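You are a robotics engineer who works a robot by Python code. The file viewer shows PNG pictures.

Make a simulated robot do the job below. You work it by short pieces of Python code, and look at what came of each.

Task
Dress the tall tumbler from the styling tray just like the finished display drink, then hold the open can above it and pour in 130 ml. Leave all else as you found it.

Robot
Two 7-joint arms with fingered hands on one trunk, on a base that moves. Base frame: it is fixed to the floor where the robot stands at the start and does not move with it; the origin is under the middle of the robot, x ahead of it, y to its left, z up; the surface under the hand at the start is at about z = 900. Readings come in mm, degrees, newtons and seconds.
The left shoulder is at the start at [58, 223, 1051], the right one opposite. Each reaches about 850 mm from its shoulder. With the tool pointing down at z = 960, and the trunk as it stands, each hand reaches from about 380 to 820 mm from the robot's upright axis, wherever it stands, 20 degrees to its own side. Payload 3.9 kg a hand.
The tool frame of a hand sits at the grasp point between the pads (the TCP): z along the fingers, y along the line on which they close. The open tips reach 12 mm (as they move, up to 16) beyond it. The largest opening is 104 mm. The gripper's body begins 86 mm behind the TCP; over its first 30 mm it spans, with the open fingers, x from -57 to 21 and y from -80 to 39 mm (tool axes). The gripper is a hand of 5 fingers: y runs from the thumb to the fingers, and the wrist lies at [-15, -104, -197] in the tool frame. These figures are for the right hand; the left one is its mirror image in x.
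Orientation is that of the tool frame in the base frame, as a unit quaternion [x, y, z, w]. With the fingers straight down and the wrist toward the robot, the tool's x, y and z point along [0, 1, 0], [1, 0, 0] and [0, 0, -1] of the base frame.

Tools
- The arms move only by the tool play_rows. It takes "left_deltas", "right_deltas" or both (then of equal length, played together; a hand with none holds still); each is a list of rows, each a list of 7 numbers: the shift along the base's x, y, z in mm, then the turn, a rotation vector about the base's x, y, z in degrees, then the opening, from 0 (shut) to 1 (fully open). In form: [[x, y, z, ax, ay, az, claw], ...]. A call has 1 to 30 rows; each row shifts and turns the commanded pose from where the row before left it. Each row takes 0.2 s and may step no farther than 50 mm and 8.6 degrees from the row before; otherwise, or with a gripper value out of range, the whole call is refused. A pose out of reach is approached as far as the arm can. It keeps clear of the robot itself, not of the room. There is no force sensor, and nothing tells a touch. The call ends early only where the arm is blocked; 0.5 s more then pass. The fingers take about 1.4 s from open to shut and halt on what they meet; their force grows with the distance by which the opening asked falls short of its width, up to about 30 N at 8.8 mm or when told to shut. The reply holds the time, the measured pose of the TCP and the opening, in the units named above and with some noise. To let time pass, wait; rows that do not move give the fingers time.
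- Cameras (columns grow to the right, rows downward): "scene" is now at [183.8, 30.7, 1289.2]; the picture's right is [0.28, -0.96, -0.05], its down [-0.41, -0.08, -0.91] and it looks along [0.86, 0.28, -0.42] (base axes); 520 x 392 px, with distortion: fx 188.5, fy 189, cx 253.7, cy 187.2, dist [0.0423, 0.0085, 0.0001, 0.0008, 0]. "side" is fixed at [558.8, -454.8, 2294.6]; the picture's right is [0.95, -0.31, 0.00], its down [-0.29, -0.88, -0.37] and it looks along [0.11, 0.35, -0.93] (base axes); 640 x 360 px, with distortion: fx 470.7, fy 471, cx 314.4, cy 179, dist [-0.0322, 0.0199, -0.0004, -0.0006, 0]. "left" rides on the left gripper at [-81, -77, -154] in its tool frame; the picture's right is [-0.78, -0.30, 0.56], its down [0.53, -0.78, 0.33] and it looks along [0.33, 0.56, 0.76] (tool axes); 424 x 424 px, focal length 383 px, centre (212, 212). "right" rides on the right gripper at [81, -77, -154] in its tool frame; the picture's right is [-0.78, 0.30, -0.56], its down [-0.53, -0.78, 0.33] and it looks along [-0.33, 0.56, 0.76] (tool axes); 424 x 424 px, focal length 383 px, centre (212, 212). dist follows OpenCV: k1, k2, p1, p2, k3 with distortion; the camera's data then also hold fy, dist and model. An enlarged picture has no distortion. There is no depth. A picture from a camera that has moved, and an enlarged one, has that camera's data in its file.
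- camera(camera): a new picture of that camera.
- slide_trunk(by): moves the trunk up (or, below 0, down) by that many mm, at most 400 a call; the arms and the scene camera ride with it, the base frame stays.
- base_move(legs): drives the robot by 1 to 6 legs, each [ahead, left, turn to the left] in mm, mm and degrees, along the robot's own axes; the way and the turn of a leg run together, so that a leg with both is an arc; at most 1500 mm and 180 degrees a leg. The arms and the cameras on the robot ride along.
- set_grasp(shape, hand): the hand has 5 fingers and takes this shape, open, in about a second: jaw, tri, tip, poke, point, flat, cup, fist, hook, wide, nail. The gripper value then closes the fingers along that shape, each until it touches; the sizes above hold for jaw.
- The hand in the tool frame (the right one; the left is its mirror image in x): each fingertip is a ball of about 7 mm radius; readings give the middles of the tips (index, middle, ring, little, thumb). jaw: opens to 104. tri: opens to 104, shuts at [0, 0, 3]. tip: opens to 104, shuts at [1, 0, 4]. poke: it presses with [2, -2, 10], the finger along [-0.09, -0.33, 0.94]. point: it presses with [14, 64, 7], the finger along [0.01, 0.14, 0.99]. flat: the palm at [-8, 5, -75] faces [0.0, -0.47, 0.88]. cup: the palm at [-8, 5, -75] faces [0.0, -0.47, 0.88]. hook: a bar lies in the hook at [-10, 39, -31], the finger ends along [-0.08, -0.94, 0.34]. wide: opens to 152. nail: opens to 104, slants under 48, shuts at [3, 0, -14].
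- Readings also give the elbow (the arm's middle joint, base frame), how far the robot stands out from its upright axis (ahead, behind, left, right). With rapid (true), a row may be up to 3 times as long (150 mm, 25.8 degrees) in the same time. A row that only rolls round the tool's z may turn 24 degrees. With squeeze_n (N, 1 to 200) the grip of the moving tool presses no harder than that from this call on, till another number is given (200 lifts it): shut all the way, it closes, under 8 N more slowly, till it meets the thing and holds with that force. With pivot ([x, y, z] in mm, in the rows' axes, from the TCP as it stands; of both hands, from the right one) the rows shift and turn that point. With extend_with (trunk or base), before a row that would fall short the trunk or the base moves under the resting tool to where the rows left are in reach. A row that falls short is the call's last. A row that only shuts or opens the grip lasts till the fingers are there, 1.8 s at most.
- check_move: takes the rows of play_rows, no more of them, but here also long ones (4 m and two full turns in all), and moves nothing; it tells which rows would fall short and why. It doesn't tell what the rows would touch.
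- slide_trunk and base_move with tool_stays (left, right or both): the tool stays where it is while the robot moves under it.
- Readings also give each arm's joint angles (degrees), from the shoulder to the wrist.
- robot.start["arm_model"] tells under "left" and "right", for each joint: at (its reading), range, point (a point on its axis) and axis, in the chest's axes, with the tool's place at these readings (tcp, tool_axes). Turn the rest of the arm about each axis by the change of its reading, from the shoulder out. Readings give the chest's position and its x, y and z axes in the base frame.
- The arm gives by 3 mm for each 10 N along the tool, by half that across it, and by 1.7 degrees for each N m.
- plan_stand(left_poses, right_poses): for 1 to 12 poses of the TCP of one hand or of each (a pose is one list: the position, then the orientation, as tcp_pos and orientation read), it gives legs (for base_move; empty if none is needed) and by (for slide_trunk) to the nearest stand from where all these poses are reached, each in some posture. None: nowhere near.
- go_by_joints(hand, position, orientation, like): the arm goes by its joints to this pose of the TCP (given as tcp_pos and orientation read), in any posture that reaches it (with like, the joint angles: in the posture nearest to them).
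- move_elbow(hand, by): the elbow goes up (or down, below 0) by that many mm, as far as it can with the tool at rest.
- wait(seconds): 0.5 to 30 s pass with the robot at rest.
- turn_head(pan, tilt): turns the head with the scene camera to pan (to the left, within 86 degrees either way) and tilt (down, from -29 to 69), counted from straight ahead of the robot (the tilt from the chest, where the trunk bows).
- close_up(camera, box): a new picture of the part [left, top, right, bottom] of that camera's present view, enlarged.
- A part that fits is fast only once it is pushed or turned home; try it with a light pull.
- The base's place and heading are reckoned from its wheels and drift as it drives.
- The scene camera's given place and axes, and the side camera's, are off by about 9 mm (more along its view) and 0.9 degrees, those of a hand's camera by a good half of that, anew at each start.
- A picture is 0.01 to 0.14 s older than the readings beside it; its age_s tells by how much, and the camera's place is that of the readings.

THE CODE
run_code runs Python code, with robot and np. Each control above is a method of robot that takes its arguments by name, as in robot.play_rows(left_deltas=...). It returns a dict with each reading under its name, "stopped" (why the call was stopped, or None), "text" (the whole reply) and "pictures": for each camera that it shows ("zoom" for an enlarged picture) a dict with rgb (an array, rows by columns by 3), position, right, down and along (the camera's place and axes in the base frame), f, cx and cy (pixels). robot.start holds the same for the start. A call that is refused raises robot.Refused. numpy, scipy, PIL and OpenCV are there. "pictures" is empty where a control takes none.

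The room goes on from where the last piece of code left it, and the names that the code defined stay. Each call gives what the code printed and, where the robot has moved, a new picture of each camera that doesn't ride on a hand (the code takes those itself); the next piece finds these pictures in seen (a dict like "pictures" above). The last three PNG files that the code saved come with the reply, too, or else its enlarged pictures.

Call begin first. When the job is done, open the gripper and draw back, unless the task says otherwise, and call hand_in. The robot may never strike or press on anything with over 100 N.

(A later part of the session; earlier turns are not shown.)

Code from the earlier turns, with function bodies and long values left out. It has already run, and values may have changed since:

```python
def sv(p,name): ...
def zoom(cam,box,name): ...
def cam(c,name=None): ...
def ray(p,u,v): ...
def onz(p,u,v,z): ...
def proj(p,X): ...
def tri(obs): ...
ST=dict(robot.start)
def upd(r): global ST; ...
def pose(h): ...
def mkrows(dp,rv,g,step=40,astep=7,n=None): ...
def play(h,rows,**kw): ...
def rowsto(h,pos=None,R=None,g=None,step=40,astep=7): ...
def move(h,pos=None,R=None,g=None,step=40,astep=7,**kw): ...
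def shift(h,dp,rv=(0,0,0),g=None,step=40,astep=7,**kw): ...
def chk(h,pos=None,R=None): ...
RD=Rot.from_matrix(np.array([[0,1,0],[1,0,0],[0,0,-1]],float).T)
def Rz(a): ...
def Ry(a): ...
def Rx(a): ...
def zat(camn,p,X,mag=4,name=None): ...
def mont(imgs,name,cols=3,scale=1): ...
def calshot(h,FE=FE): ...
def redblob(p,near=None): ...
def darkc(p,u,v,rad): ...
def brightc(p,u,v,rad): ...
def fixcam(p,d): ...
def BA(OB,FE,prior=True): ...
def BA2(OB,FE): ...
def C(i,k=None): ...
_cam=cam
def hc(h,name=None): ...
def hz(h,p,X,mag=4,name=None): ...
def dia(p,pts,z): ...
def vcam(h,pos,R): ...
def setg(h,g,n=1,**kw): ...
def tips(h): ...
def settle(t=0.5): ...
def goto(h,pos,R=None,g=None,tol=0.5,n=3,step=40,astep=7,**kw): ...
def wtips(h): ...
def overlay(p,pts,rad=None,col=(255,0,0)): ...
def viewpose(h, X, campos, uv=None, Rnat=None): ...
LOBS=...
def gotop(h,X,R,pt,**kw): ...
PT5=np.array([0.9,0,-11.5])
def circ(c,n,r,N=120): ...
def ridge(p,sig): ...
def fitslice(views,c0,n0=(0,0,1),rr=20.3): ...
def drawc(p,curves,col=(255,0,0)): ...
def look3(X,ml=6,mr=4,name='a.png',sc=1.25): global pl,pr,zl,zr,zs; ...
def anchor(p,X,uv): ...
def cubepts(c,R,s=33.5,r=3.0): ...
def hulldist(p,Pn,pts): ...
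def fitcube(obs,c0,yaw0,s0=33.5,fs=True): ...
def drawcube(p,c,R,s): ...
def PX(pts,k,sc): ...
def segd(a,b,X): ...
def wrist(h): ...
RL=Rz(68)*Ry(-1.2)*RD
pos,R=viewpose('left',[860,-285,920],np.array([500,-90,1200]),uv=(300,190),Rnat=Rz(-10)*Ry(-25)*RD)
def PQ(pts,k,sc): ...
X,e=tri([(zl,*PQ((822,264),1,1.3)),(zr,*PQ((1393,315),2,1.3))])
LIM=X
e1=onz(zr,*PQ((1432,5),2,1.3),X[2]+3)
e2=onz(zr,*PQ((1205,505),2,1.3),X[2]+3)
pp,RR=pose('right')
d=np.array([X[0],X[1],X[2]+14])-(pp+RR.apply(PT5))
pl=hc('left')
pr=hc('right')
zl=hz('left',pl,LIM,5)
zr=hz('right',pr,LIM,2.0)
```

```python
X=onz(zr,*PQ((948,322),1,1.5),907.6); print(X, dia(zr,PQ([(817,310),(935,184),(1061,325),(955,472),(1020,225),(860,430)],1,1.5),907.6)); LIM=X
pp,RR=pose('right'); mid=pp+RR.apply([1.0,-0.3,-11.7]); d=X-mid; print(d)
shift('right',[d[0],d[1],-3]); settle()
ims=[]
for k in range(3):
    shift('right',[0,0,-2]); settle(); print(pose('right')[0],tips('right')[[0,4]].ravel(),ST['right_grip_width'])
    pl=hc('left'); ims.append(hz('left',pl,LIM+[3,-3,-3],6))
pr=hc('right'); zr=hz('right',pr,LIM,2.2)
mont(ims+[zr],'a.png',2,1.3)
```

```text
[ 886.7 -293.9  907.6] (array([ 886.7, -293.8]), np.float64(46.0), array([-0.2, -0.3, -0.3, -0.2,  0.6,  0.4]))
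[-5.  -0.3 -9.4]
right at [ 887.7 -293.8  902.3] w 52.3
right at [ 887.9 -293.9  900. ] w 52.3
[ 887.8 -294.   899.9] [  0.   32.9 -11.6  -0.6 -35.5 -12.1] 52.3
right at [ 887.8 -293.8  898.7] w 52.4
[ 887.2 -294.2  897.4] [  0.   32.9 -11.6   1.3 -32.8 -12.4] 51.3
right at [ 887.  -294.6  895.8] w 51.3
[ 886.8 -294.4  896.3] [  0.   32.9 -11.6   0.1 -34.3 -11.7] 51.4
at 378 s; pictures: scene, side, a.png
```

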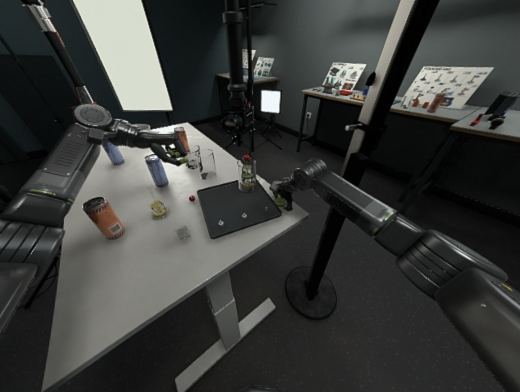

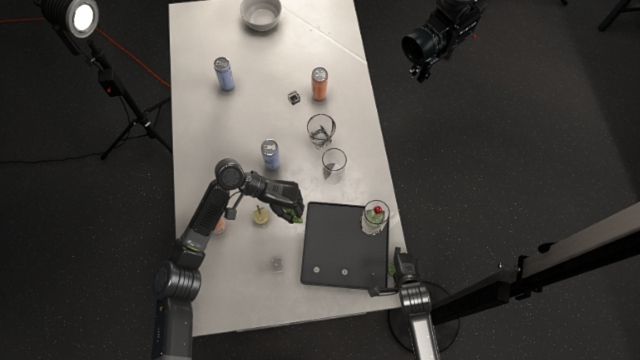

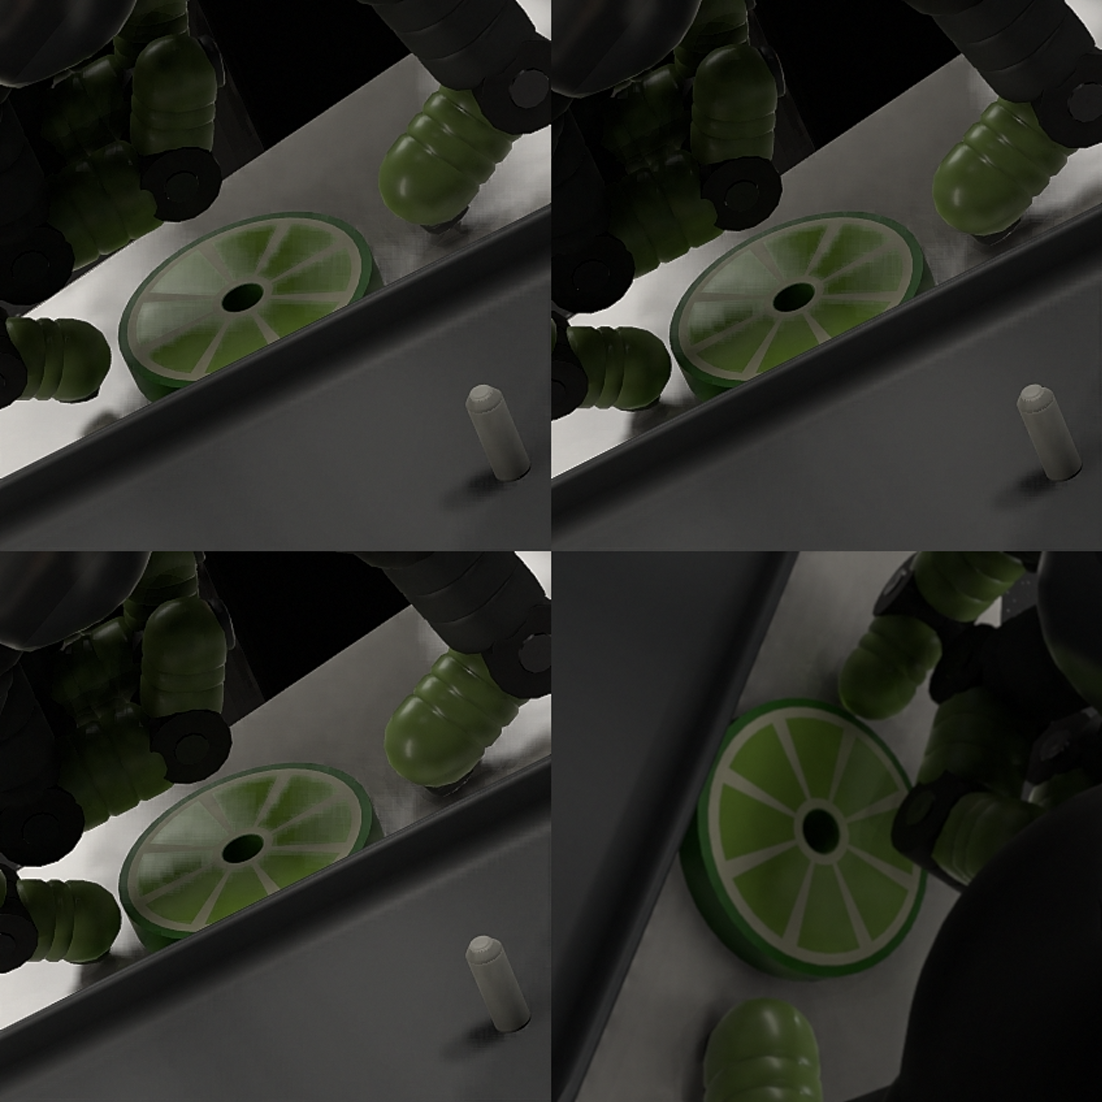

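```python
play('right',[[0.4,1.0,-2.2,0,0,0,0.465],[0,0,-2.3,0,0,0,0.43],[0,0,0,0,0,0,0]],squeeze_n=3); settle()
print(pose('right')[0],wtips('right')[[0,4]].ravel(),ST['right_grip_width'])
pl=hc('left'); ims=[hz('left',pl,LIM+[3,-3,-3],6)]
shift('right',[0,0,22],step=5)
if ST['right_grip_width']>39:
    shift('right',[-60,25,22],step=10); settle()
print(ST['right_grip_width'],tips('right')[[0,4]].ravel())
X=pose('right')[0]+[0,0,14]
pl=hc('left'); pr=hc('right'); ims+=[hz('left',pl,X,5),hz('right',pr,X,2.2)]
mont(ims,'a.png',3,1.3)
```

```text
[ 887.3 -292.6  894.3] [ 896.6 -265.9  908.6  875.9 -318.9  908.9] 42.0
right at [ 888.4 -292.1  913.5] w 41.9
right at [ 826.9 -265.9  934.8] w 41.9
41.9 [  1.3  28.5 -13.8   0.8 -28.4 -15.1]
at 383 s; pictures: scene, side, a.png
```

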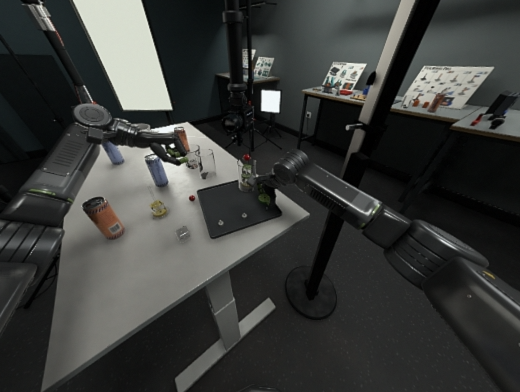

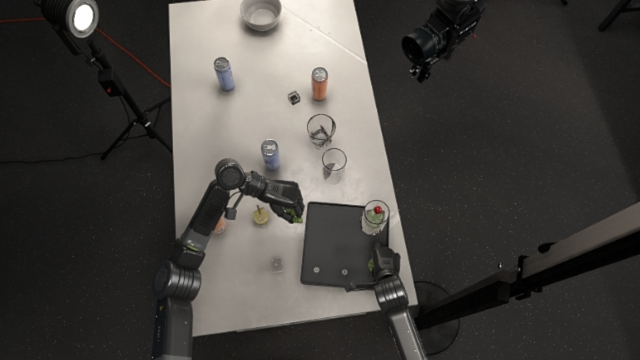

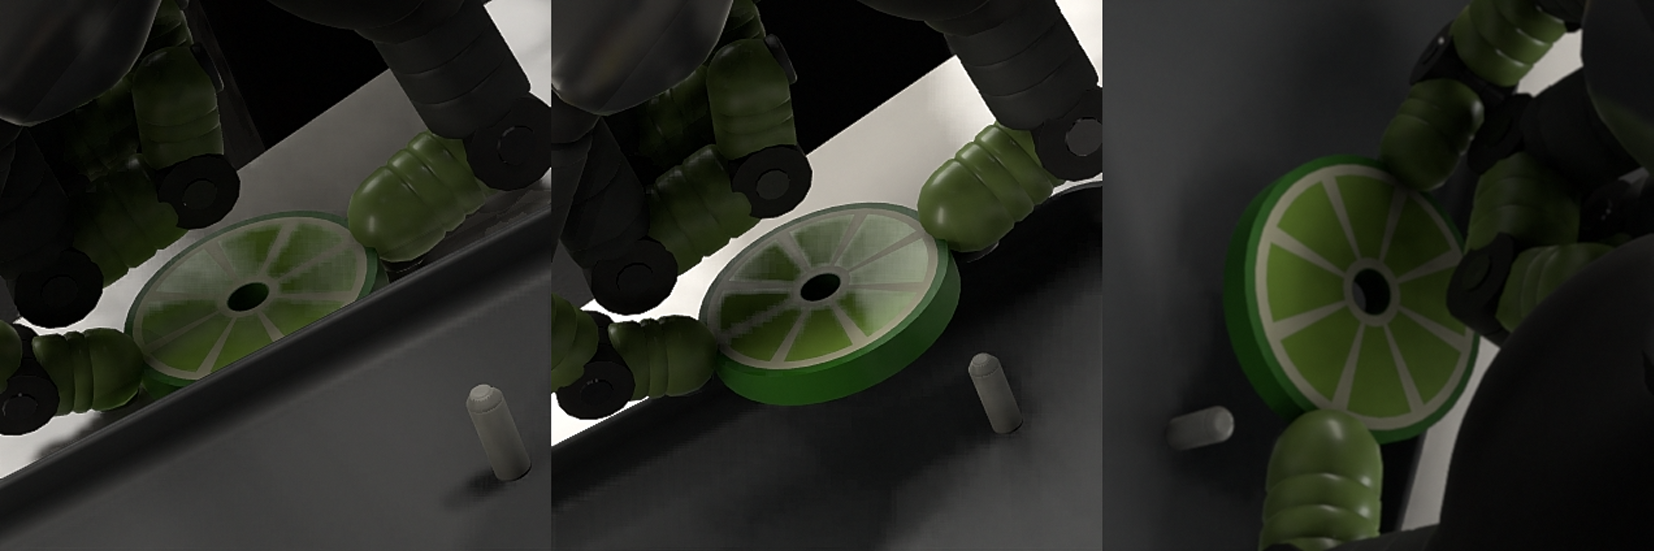

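```python
pp,RR=pose('right'); d=np.array([590,-192,pp[2]+2])-pp
shift('right',d,rv=[0,0,12],step=12); settle()
print(ST['right_grip_width'])
pr=hc('right'); zr=hz('right',pr,[565,-185,935],1.8)
ps=_cam('scene'); zs=zat('scene',ps,[565,-185,935],6)
mont([zr,np.asarray(zs['rgb'])[:,48:472]],'a.png',2,1.5)
```

```text
right at [ 592.8 -194.3  936.7] w 41.9
41.9
at 389 s; pictures: scene, side, a.png
```

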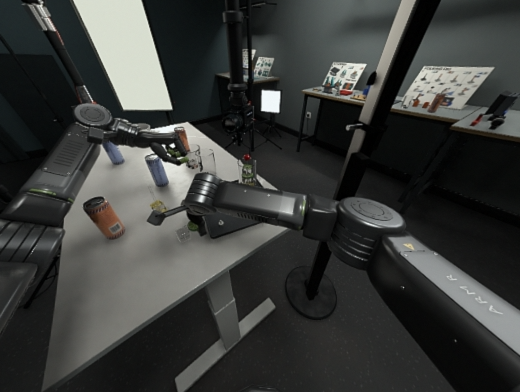

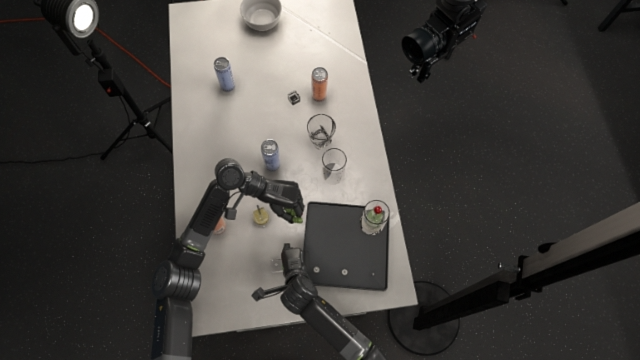

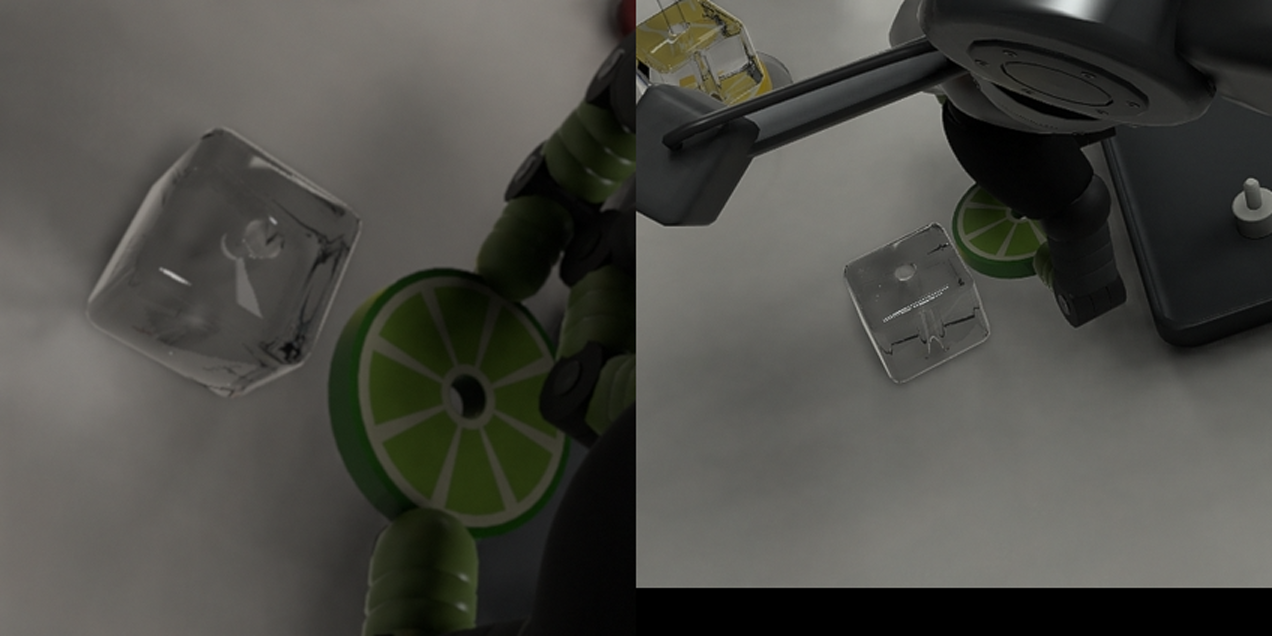

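```python
pp,RR=pose('right')
A=onz(zr,262/1.5,238/1.5,933.5); Hh=onz(zr,468/1.5,396/1.5,pp[2]+13.4); print(A,Hh)
shift('right',[A[0]-Hh[0],A[1]-Hh[1],1],step=8)
dz=(933.5+7.6)-(Hh[2]+1); print(dz)
shift('right',[0,0,dz+0.3],step=3); settle()
pr=hc('right'); a=hz('right',pr,A+[0,0,5],2.2)
ps=_cam('scene'); s1=zat('scene',ps,A,6)
play('right',[[0,0,2,0,0,0,0.47],[0,0,3,0,0,0,0.51],[0,0,2,0,0,0,0.54],[0,0,2,0,0,0,0.54]]); settle()
shift('right',[0,0,40],step=10); settle()
pr=hc('right'); b=hz('right',pr,A+[0,0,5],2.2)
ps=_cam('scene'); s2=zat('scene',ps,A,6)
mont([a,np.asarray(s1['rgb'])[:,48:472],b,np.asarray(s2['rgb'])[:,48:472]],'a.png',2,1.2)
```

```text
[ 552.  -174.1  933.5] [ 588.3 -195.1  949.8]
right at [ 554.5 -173.8  938.1] w 41.9
-9.699999999999932
right at [ 555.2 -172.2  927.8] w 41.9
right at [ 553.8 -173.9  977.4] w 56.2
at 396 s; pictures: scene, side, a.png
```

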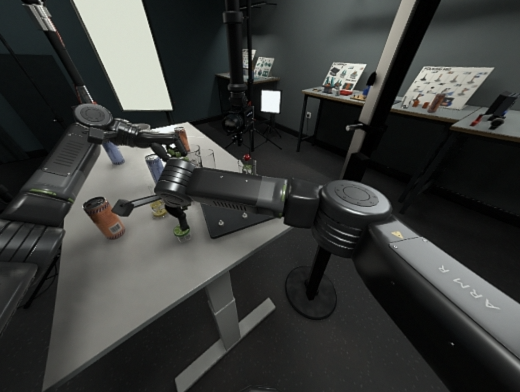

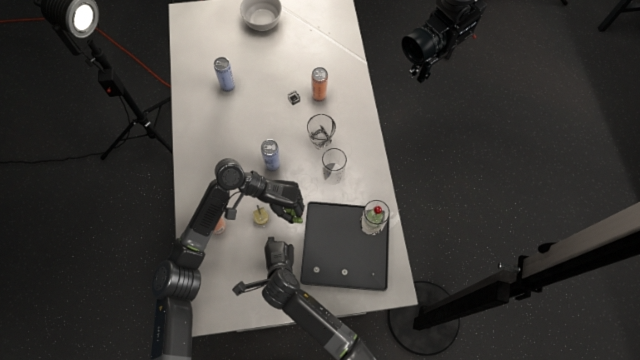

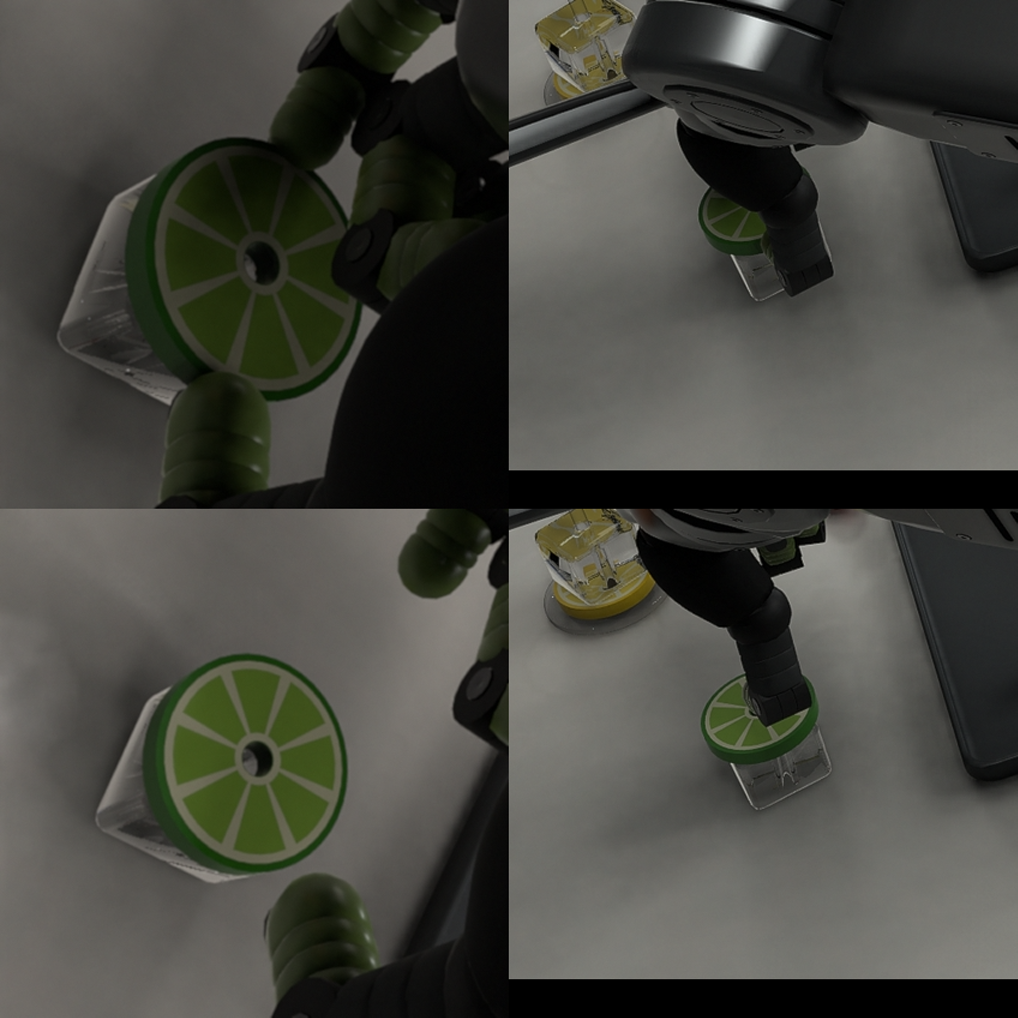

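```python
move('right',[640,-330,1060],step=25)
move('right',[860,-500,1240],Rz(60)*Ry(-20)*RD,step=30)
move('left',[665,-165,1260],Rz(10)*Ry(-20)*RD,step=25)
print(ST['left_elbow'],ST['right_elbow'],ST['stands out'])
if ST['left_elbow'][2]>1140 and ST['right_elbow'][2]>1140:
    upd(robot.base_move(legs=[[-362,276,0],[0,0,-40]])); print(ST['robot x, y, heading'])
```

```text
right at [ 642.1 -328.  1060.8] err [2.1 2.  0.8] ang None w 56.2
right at [ 860.1 -500.6 1238.5] err [ 0.1 -0.6 -1.5] ang 0.35 w 56.2
left at [ 662.2 -164.4 1259.2] err [-2.8  0.6 -0.8] ang 0.47 w 0.1
[278.8, -169.0, 1197.1] [842.3, -907.2, 1234.0] [585.0, 367.0, 525.0, 558.0]
[-83.5, -696.7, -0.6]
at 408 s; pictures: scene, side
```

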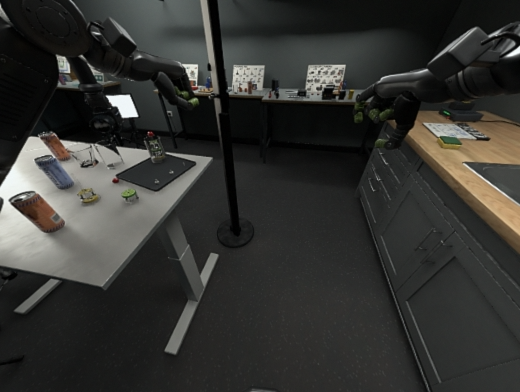

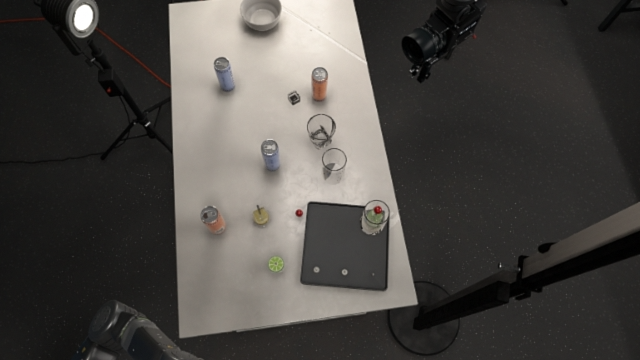

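```python
upd(robot.base_move(legs=[[-8,697,0]])); print(ST['robot x, y, heading'])
x,y,h=ST['robot x, y, heading']
upd(robot.base_move(legs=[[4-x,0-y,-h]])); print(ST['robot x, y, heading'])
upd(robot.turn_head(pan=-3,tilt=20))
r=upd(robot.slide_trunk(by=-110)); print(r['text'])
```

```text
[-91.6, -23.9, -0.3]
[7.4, 0.3, 0.1]
t: 417.1
left_tcp_pos: [562.6, 201.4, 1151.0]
left_orientation: [0.853, 0.491, 0.09, 0.153]
left_grip_width: 0.1
left_shape: fist
left_fingertips: [[-6.3, -5.2, -57.0], [9.8, -7.1, -57.7], [24.7, -9.7, -61.9], [36.5, -9.6, -67.1], [-20.0, 18.1, -19.5]]
left_joint angles: [91.2, 40.6, -29.8, 99.2, 70.5, -91.2, 14.9]
left_elbow: [316.6, 428.3, 1049.1]
right_tcp_pos: [496.0, -183.4, 1129.4]
right_orientation: [0.566, 0.805, 0.145, 0.098]
right_grip_width: 56.2
right_shape: nail
right_fingertips: [[0.1, 34.9, -7.6], [-9.1, -3.9, -47.9], [-25.2, -7.1, -55.9], [-36.4, -7.8, -61.9], [0.2, -36.3, -9.2]]
right_joint angles: [94.7, 48.7, -38.1, 118.3, 70.1, -93.0, 38.9]
right_elbow: [285.4, -459.3, 1065.6]
trunk travel left (down, up): [-190.0, 202.0]
robot x, y, heading: [7.2, 0.3, 0.1]
stands out: [584.0, 419.0, 508.0, 541.0]
chest position: [23.1, 1.9, 1071.0]
chest axes: [[0.9889, -0.0032, -0.1488], [0.0032, 1.0, 0.0], [0.1487, -0.0005, 0.9889]]
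head pan, tilt: [-3.0, 20.0]
at 417 s; pictures: scene, side
```

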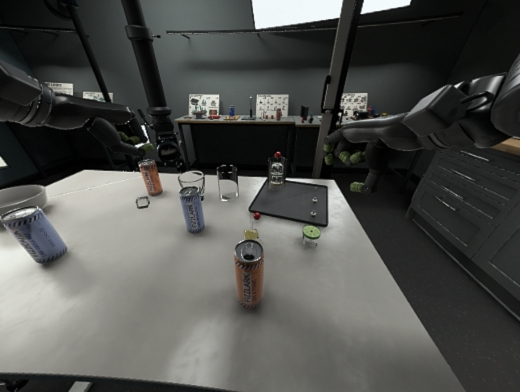

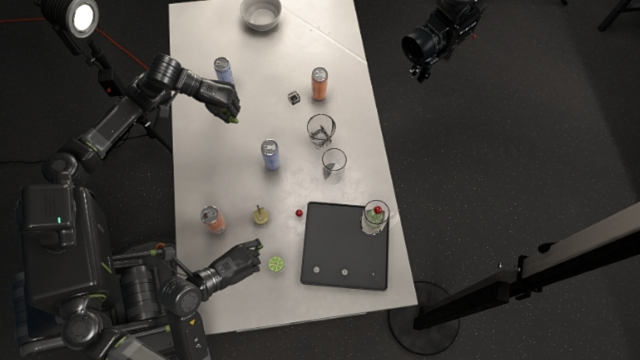

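```python
LOBS2=(LOBS[0]+[-10,5,20],LOBS[1])
move('left',LOBS2[0]+[0,0,40],LOBS2[1],step=25); move('left',*LOBS2,step=15)
RM=Rz(-10)*Rx(22)*Ry(-0.8)*RD
setg('right',0.5)
gotop('right',[547,-175,1040],RM,PT5,n=1,step=25)
gotop('right',[547,-175,985],RM,PT5,n=1,step=15)
look3(np.array([547,-172,945]),4,2,'a.png',1.3)
```

```text
left at [ 574.5  179.3 1106.1] err [ 0.7 -0.  -1.8] ang 0.25 w 0.1
left at [ 573.6  177.5 1068.2] err [-0.2 -1.8  0.3] ang 0.18 w 0.1
right at [ 545.2 -170.7 1029.7] err [-2.6  0.9  0.7] ang 0.26 w 52.4 it 1
right at [ 546.1 -170.8  974.3] err [-1.7  0.8  0.3] ang 0.26 w 52.4 it 1
at 426 s; pictures: scene, side, a.png
```

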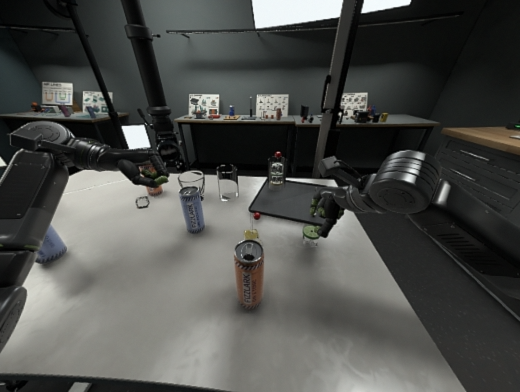

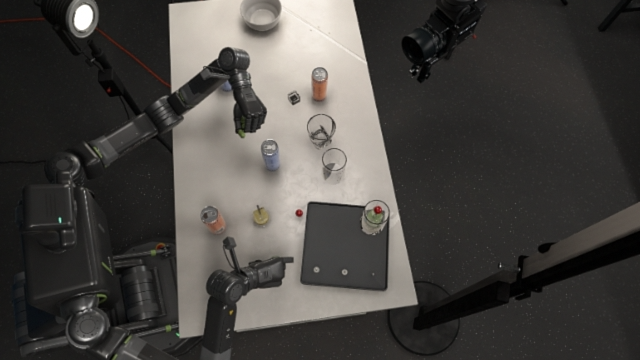

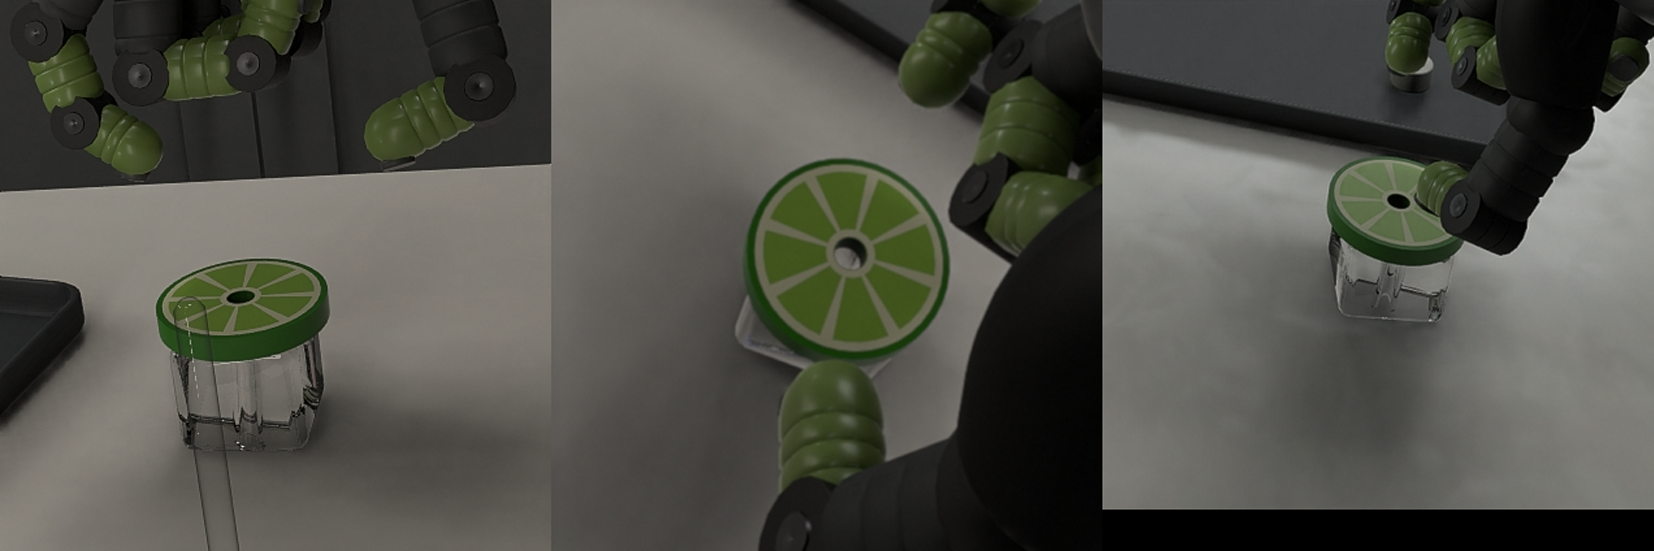

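```python
X,e=tri([(zl,*PX((241,296),0,1.3)),(zr,*PX((850,254),1,1.3))]); print(X,e,'by z',onz(zr,*PX((850,254),1,1.3),941.1)); LIM=X
PIN=np.array([1.2,0,-14.7])
pp,RR=pose('right'); Xr=onz(zr,*PX((850,254),1,1.3),X[2]); d=Xr-[0,0,3.9]-(pp+RR.apply(PIN)); print(d)
shift('right',[d[0],d[1],d[2]+25],step=10); shift('right',[0,0,-25],step=6); settle()
print(wtips('right')[[0,4]])
look3(LIM,6,2.2,'a.png',1.3)
```

```text
[ 556.6 -177.9  936.8] [0.6, 0.6] by z [ 554.3 -177.   941.1]
[ 10.7  -2.7 -55.5]
right at [ 559.2 -174.5  945.3] w 52.4
right at [ 559.1 -174.5  921.9] w 52.4
[[ 590.9 -185.   933.1]
 [ 525.4 -172.4  932.4]]
at 430 s; pictures: scene, side, a.png
```

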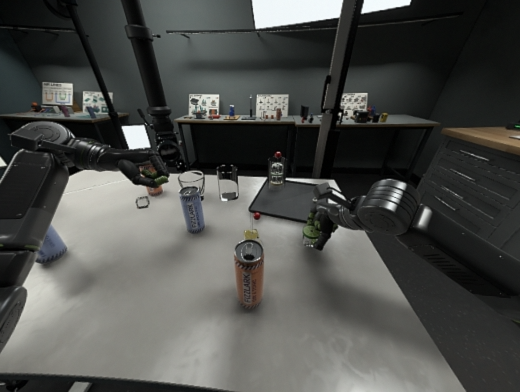

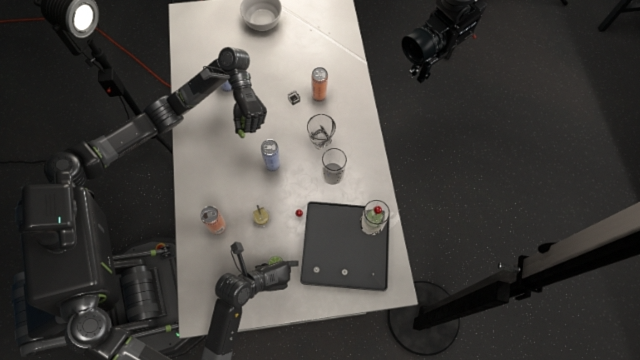

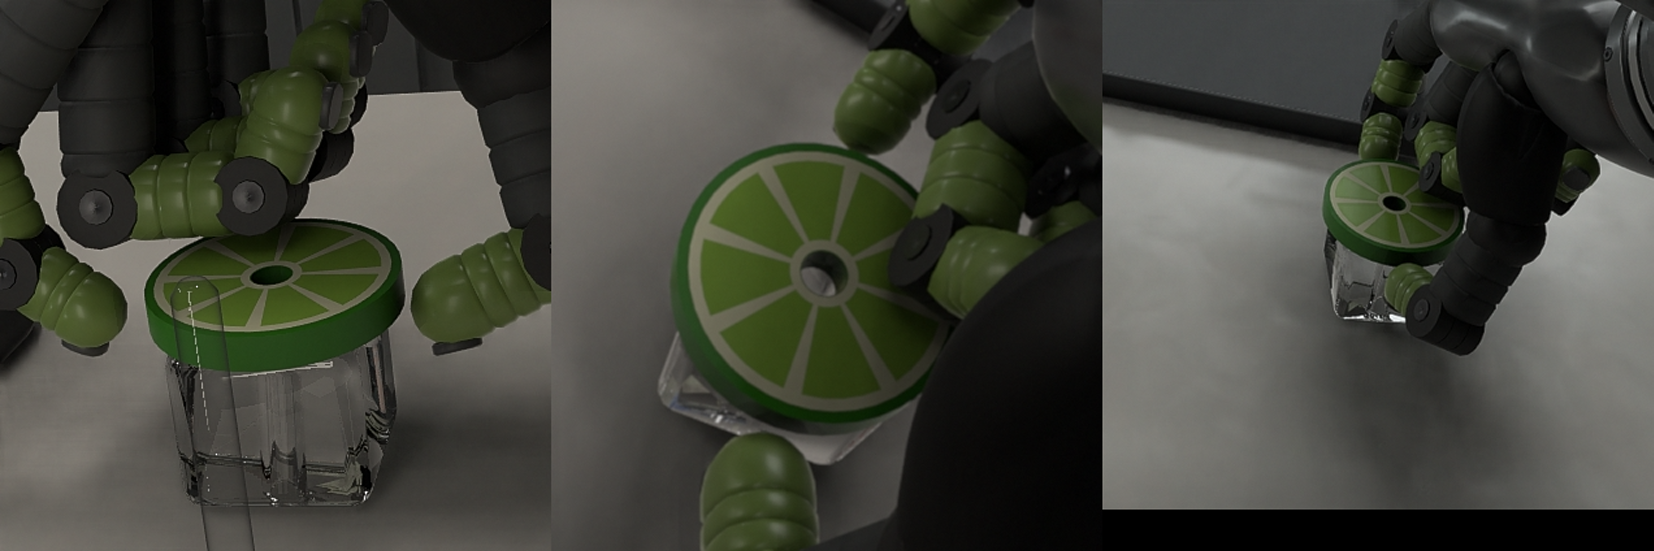

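```python
pp,RR=pose('right'); mid=pp+RR.apply([0.2,-0.2,-11.7])
Xr=onz(zr,*PX((824,273),1,1.3),mid[2]+5.1); d=Xr-[0,0,3.8]-(pp+RR.apply(PIN)); print(Xr,d)
shift('right',d); settle()
play('right',[[0,0,0,0,0,0,0.465],[0,0,0,0,0,0,0.43],[0,0,0,0,0,0,0]],squeeze_n=4); settle()
print(ST['right_grip_width'],tips('right')[[0,4]].ravel())
look3(LIM,6,2.2,'a.png',1.3)
```

```text
[ 556.4 -177.1  938. ] [-1.9  1.7 -1.9]
right at [ 557.5 -172.3  922.4] w 52.4
51.7 [  1.1  28.9 -12.5  -0.7 -31.1 -12.7]
at 443 s; pictures: scene, side, a.png
```

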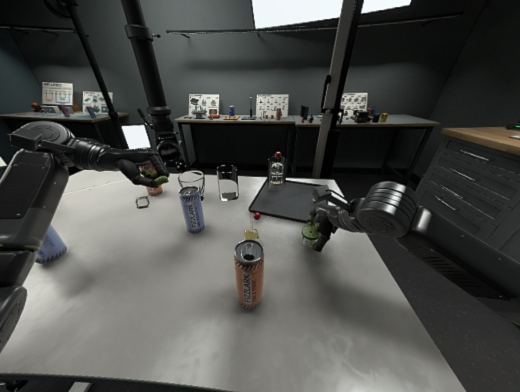

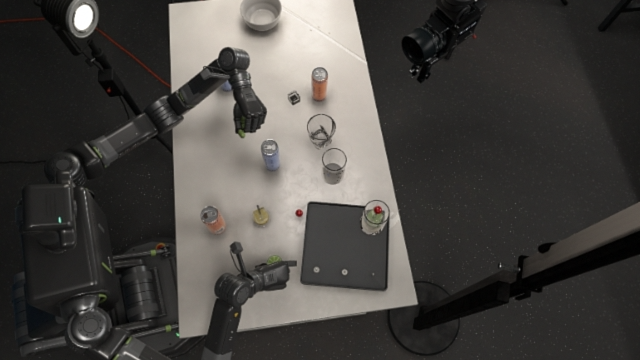

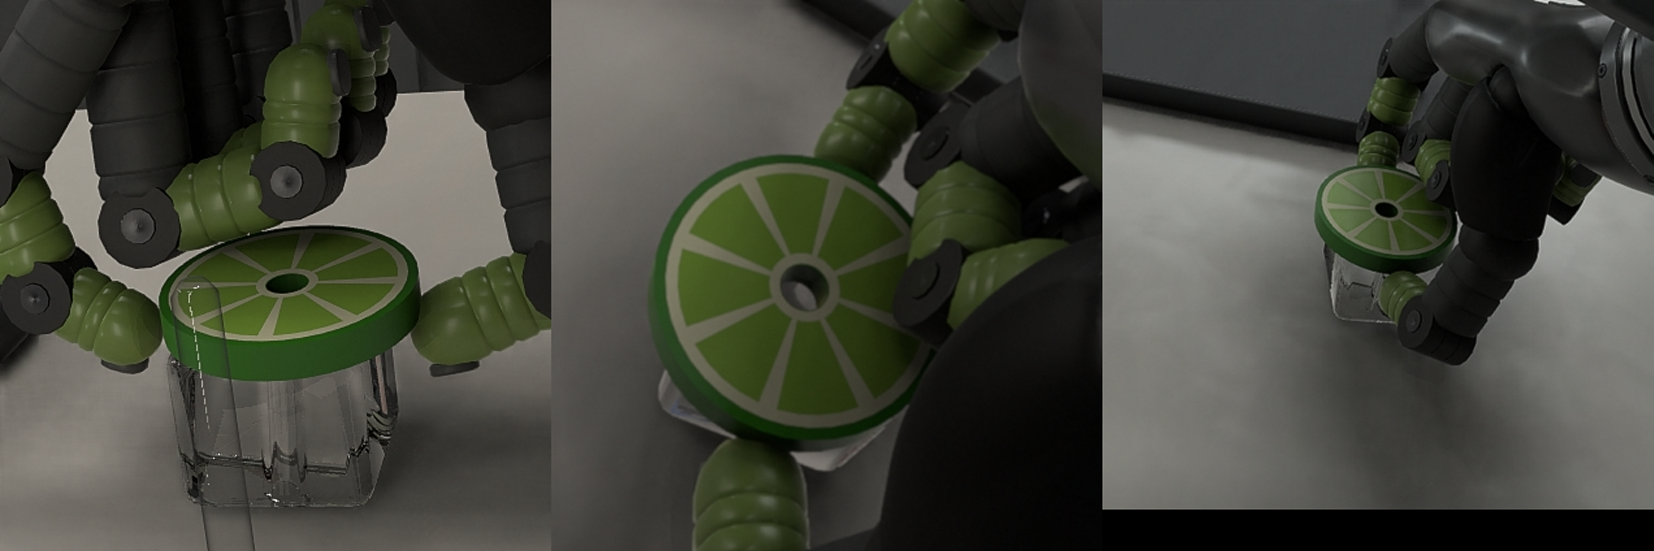

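```python
print(ST['text'][:400])
setg('right',0.53); settle()
shift('right',[-1.5,2.5,5],step=3); settle()
setg('right',0.49); settle()
print(ST['right_grip_width'],tips('right')[[0,4]].ravel())
look3(LIM,6,2.2,'a.png',1.3)
```

```text
t: 442.1
left_tcp_pos: [573.5, 177.6, 1068.2]
left_orientation: [0.93, 0.146, -0.204, 0.27]
left_grip_width: 0.1
left_shape: fist
left_fingertips: [[-6.3, -5.2, -57.0], [9.8, -7.1, -57.7], [24.7, -9.7, -61.9], [36.5, -9.6, -67.1], [-20.0, 18.1, -19.5]]
left_joint angles: [82.9, 26.6, -19.4, 56.3, 106.1, -102.3, -26.5]
left_elbow: [352.6, 366.8, 1003.7]
right_tcp_pos: [557.3, -170.9, 919.3]
right_o
right at [ 555.4 -171.6  923.6] w 55.2
51.4 [  1.4  31.5 -11.2   0.1 -32.9 -12.3]
at 450 s; pictures: scene, side, a.png
```

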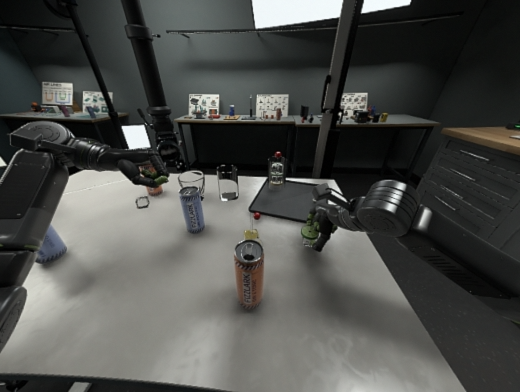

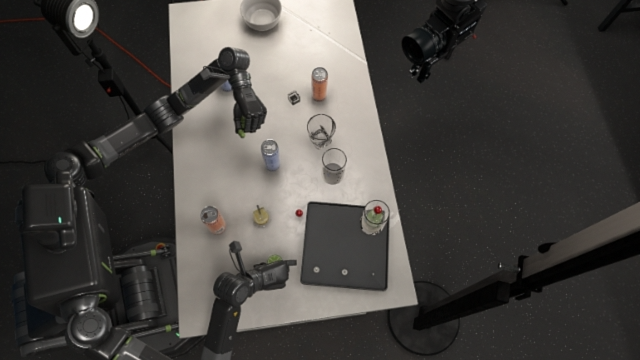

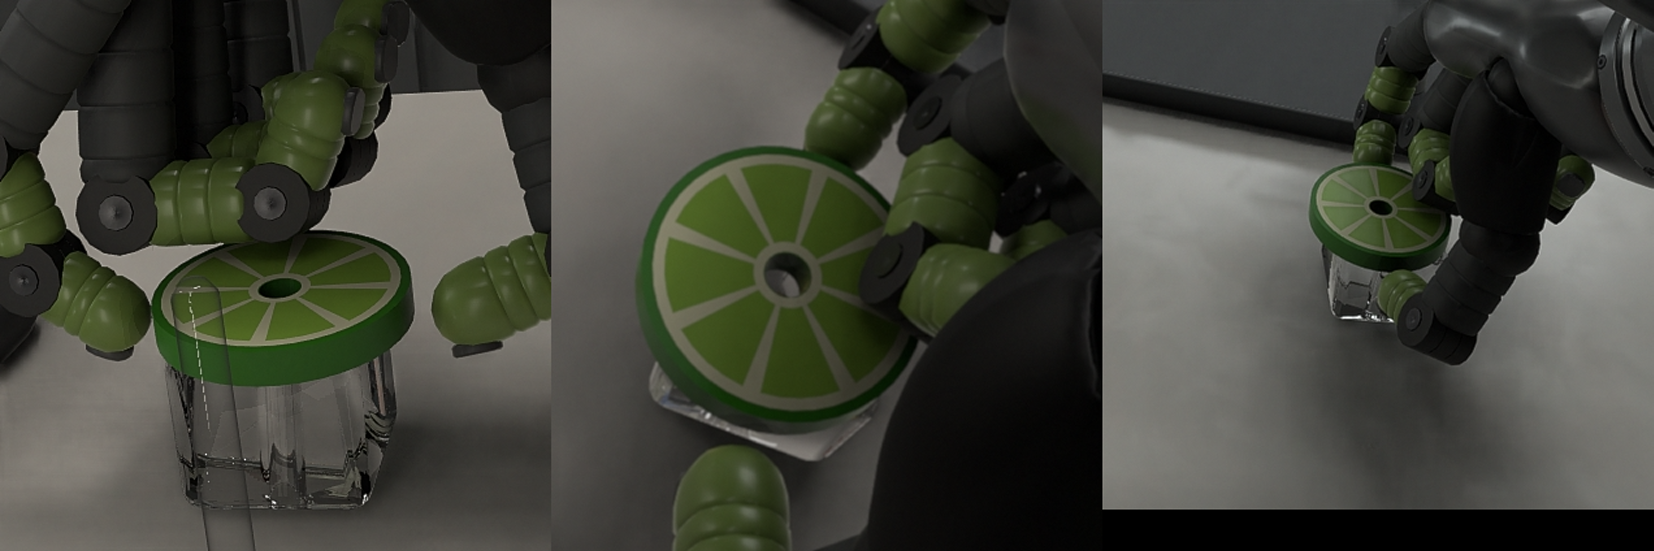

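```python
pp,RR=pose('right')
X,e=tri([(zl,*PX((280,289),0,1.3)),(zr,*PX((786,274),1,1.3))]); print('tri',X,e,'tool',RR.inv().apply(X-pp))
for z in (936,938,940,942):
    c2,dd,res=dia(zr,PX([(652,275),(775,146),(700,168),(668,210),(810,421),(690,375),(660,330),(870,400),(850,170)],1,1.3),z); print(z,c2,dd,np.abs(res).max(),'tool',RR.inv().apply(np.array([*c2,z])-pp))
Mi,e=tri([(zl,*PX((112,313),0,1.3)),(zr,*PX((850,130),1,1.3))]); Mt,e2=tri([(zl,*PX((474,300),0,1.3)),(zr,*PX((731,500),1,1.3))]); print(Mi,e,Mt,e2,(Mi+Mt)/2-X, RR.inv().apply(Mi-pp),RR.inv().apply(Mt-pp))
```

```text
tri [ 555.4 -171.2  937.4] [0.3, 0.3] tool [  4.2   0.3 -13.5]
936 [ 555.8 -172.4] 46.2 0.6445732365711763 tool [  2.6   0.9 -12.6]
938 [ 554.9 -172. ] 45.6 0.6364123499646723 tool [  3.6  -0.1 -14.4]
940 [ 553.9 -171.5] 45.0 0.628251463376376 tool [  4.6  -1.  -16.2]
942 [ 553.  -171.1] 44.4 0.6200905767778124 tool [  5.6  -2.  -17.9]
[ 587.8 -180.7  931.5] [0.5, 0.5] [ 521.6 -168.1  932.8] [0.8, 0.8] [-0.7 -3.2 -5.3] [-1.6 33.8 -8.9] [ -0.1 -33.6 -10.8]
at 450 s; pictures: none, as the robot has not moved
```

```python
shift('right',[0.8,3.4,1.3]); settle()
play('right',[[0,0.2,-1.4,0,0,0,0.455],[0,0.2,-1.4,0,0,0,0.42],[0,0,0,0,0,0,0]],squeeze_n=4); settle()
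print(ST['t'],ST['right_grip_width'],tips('right')[[0,4]].ravel())
look3(LIM,6,2.2,'a.png',1.3)
```

```text
right at [ 557.8 -166.2  923.3] w 51.0
452.8 41.3 [  2.   28.5 -13.9   1.4 -28.3 -14.9]
at 453 s; pictures: scene, side, a.png
```

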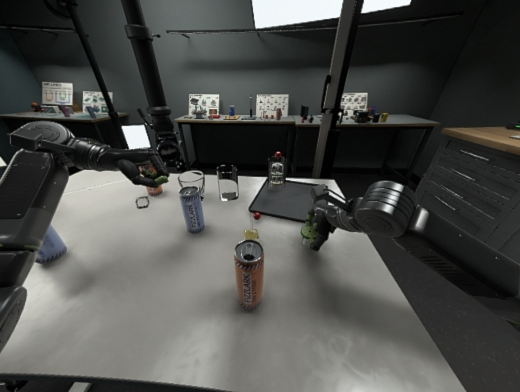

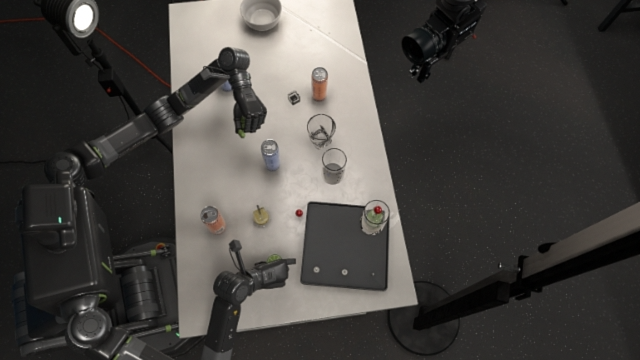

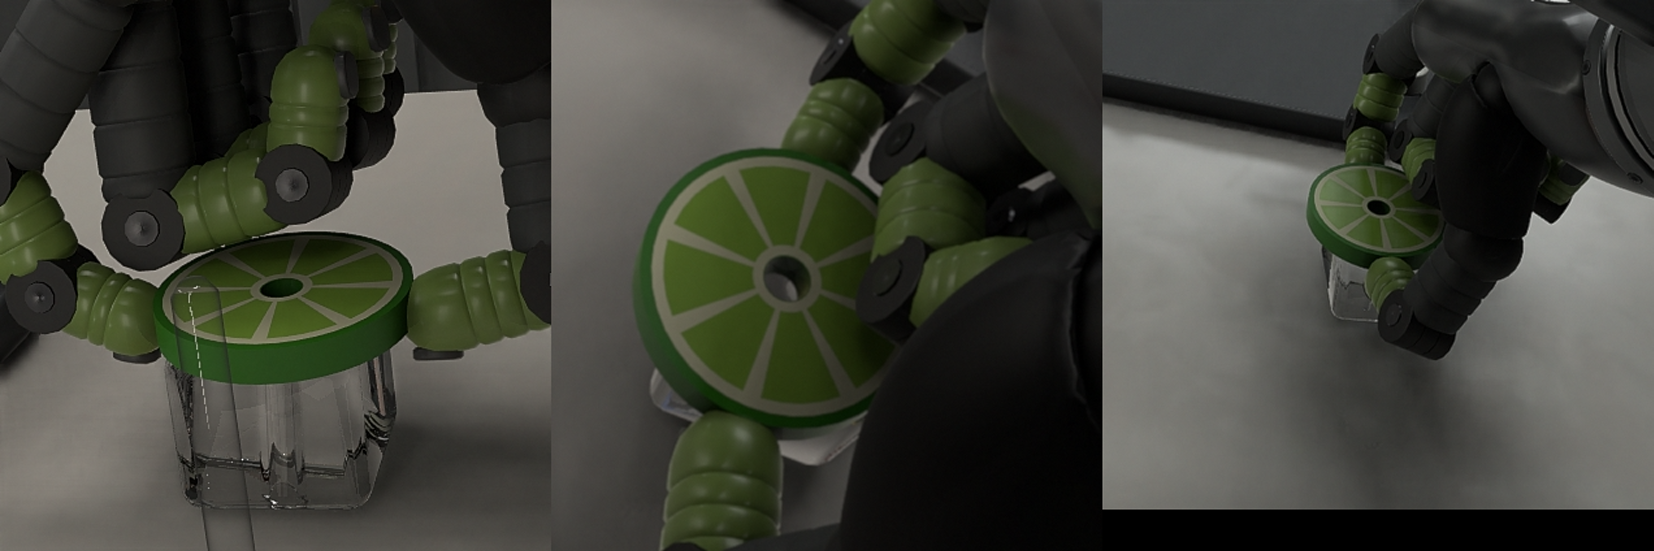

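```python
pp,RR=pose('right'); HP=np.array([2.0,0.3,-18.0])
shift('right',[0,0,15],step=5); settle(); print(ST['right_grip_width'])
shift('right',[0,0,85],step=12)
RM2=Rz(10)*Rx(22)*Ry(-0.8)*RD
move('right',np.array([552,-62,1040])-RM2.apply(HP),RM2,step=12); settle()
look3(np.array([553,-38,1025]),5,2.0,'a.png',1.3); print(ST['right_grip_width'])
```

```text
right at [ 556.7 -167.4  935.1] w 41.3
41.3
right at [ 556.8 -165.2 1020. ] w 41.3
right at [ 550.1  -58.9 1024.8] err [-1.  -1.7  2.2] ang 0.34 w 41.2
41.2
at 460 s; pictures: scene, side, a.png
```

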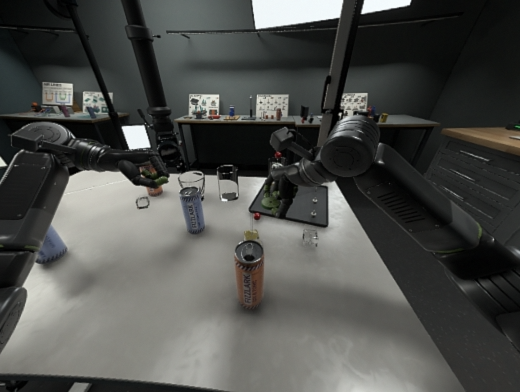

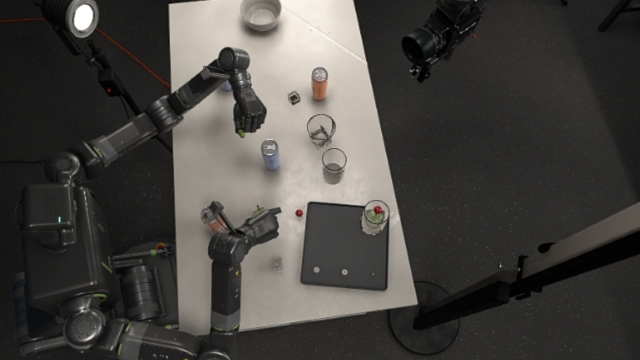

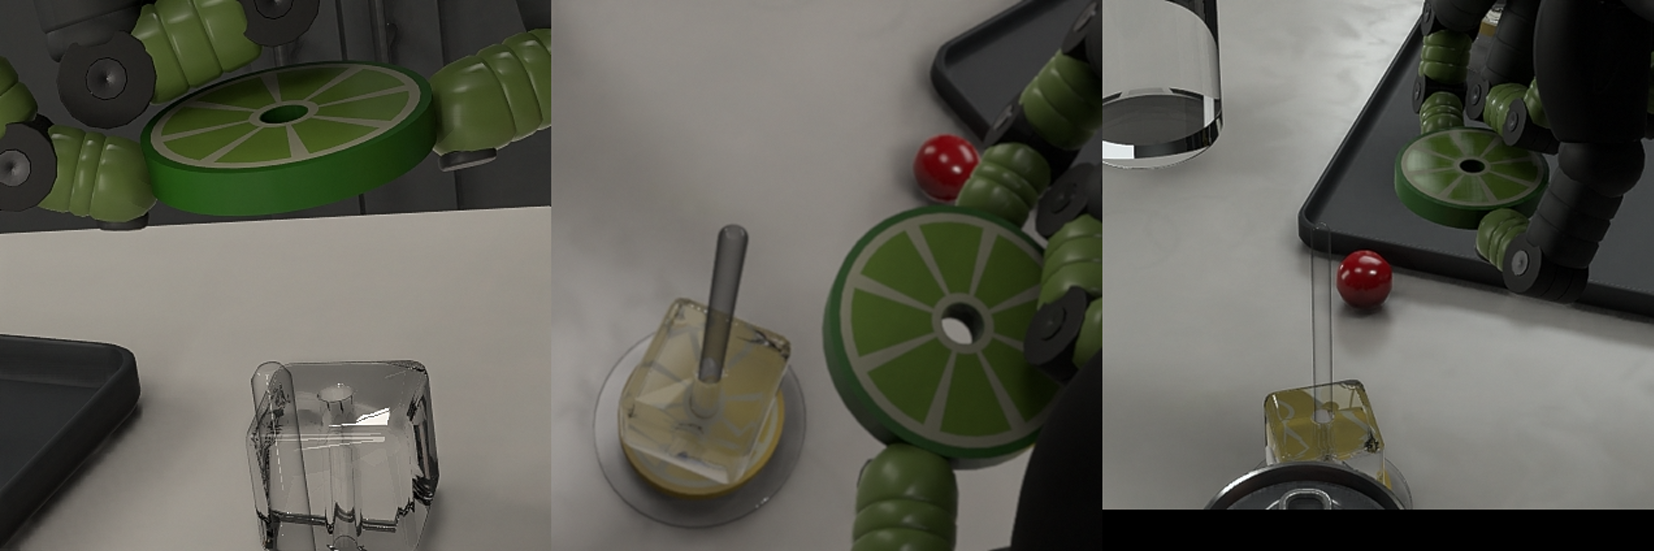

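```python
H,e=tri([(zl,*PX((284,114),0,1.3)),(zr,*PX((962,324),1,1.3))]); T,e2=tri([(zl,*PX((272,381),0,1.3)),(zr,*PX((732,239),1,1.3))]); print(H,e,T,e2,T-H)
al=anchor(zl,H,PX((284,114),0,1.3)); ar=anchor(zr,H,PX((962,324),1,1.3))
c,n=fitslice([al,ar],H,rr=20.5); print(c,np.degrees(n[:2]))
mont([drawc(v,[circ(c,n,3.75,30),circ(c,n,23)]) for v in (al,ar)],'b.png',2,1.3)
rv=np.degrees(np.cross(n,[0,0,1])); print(rv)
pp,RR=pose('right')
if np.linalg.norm(rv)<10:
    play('right',mkrows([T[0]-H[0],T[1]-H[1],0],rv,0.0,step=8),pivot=[float(x) for x in H-pp]); settle()
    look3(T+[0,0,10],6,4,'a.png',1.3)
```

```text
[ 550.6  -63.7 1040.6] [0.3, 0.3] [ 553.4  -17.7 1017.4] [0.1, 0.1] [  2.8  46.  -23.1]
[ 550.8  -63.8 1041. ] [-0.9 -0. ]
[-0.   0.9  0. ]
at 462 s; pictures: scene, side, b.png, a.png
```

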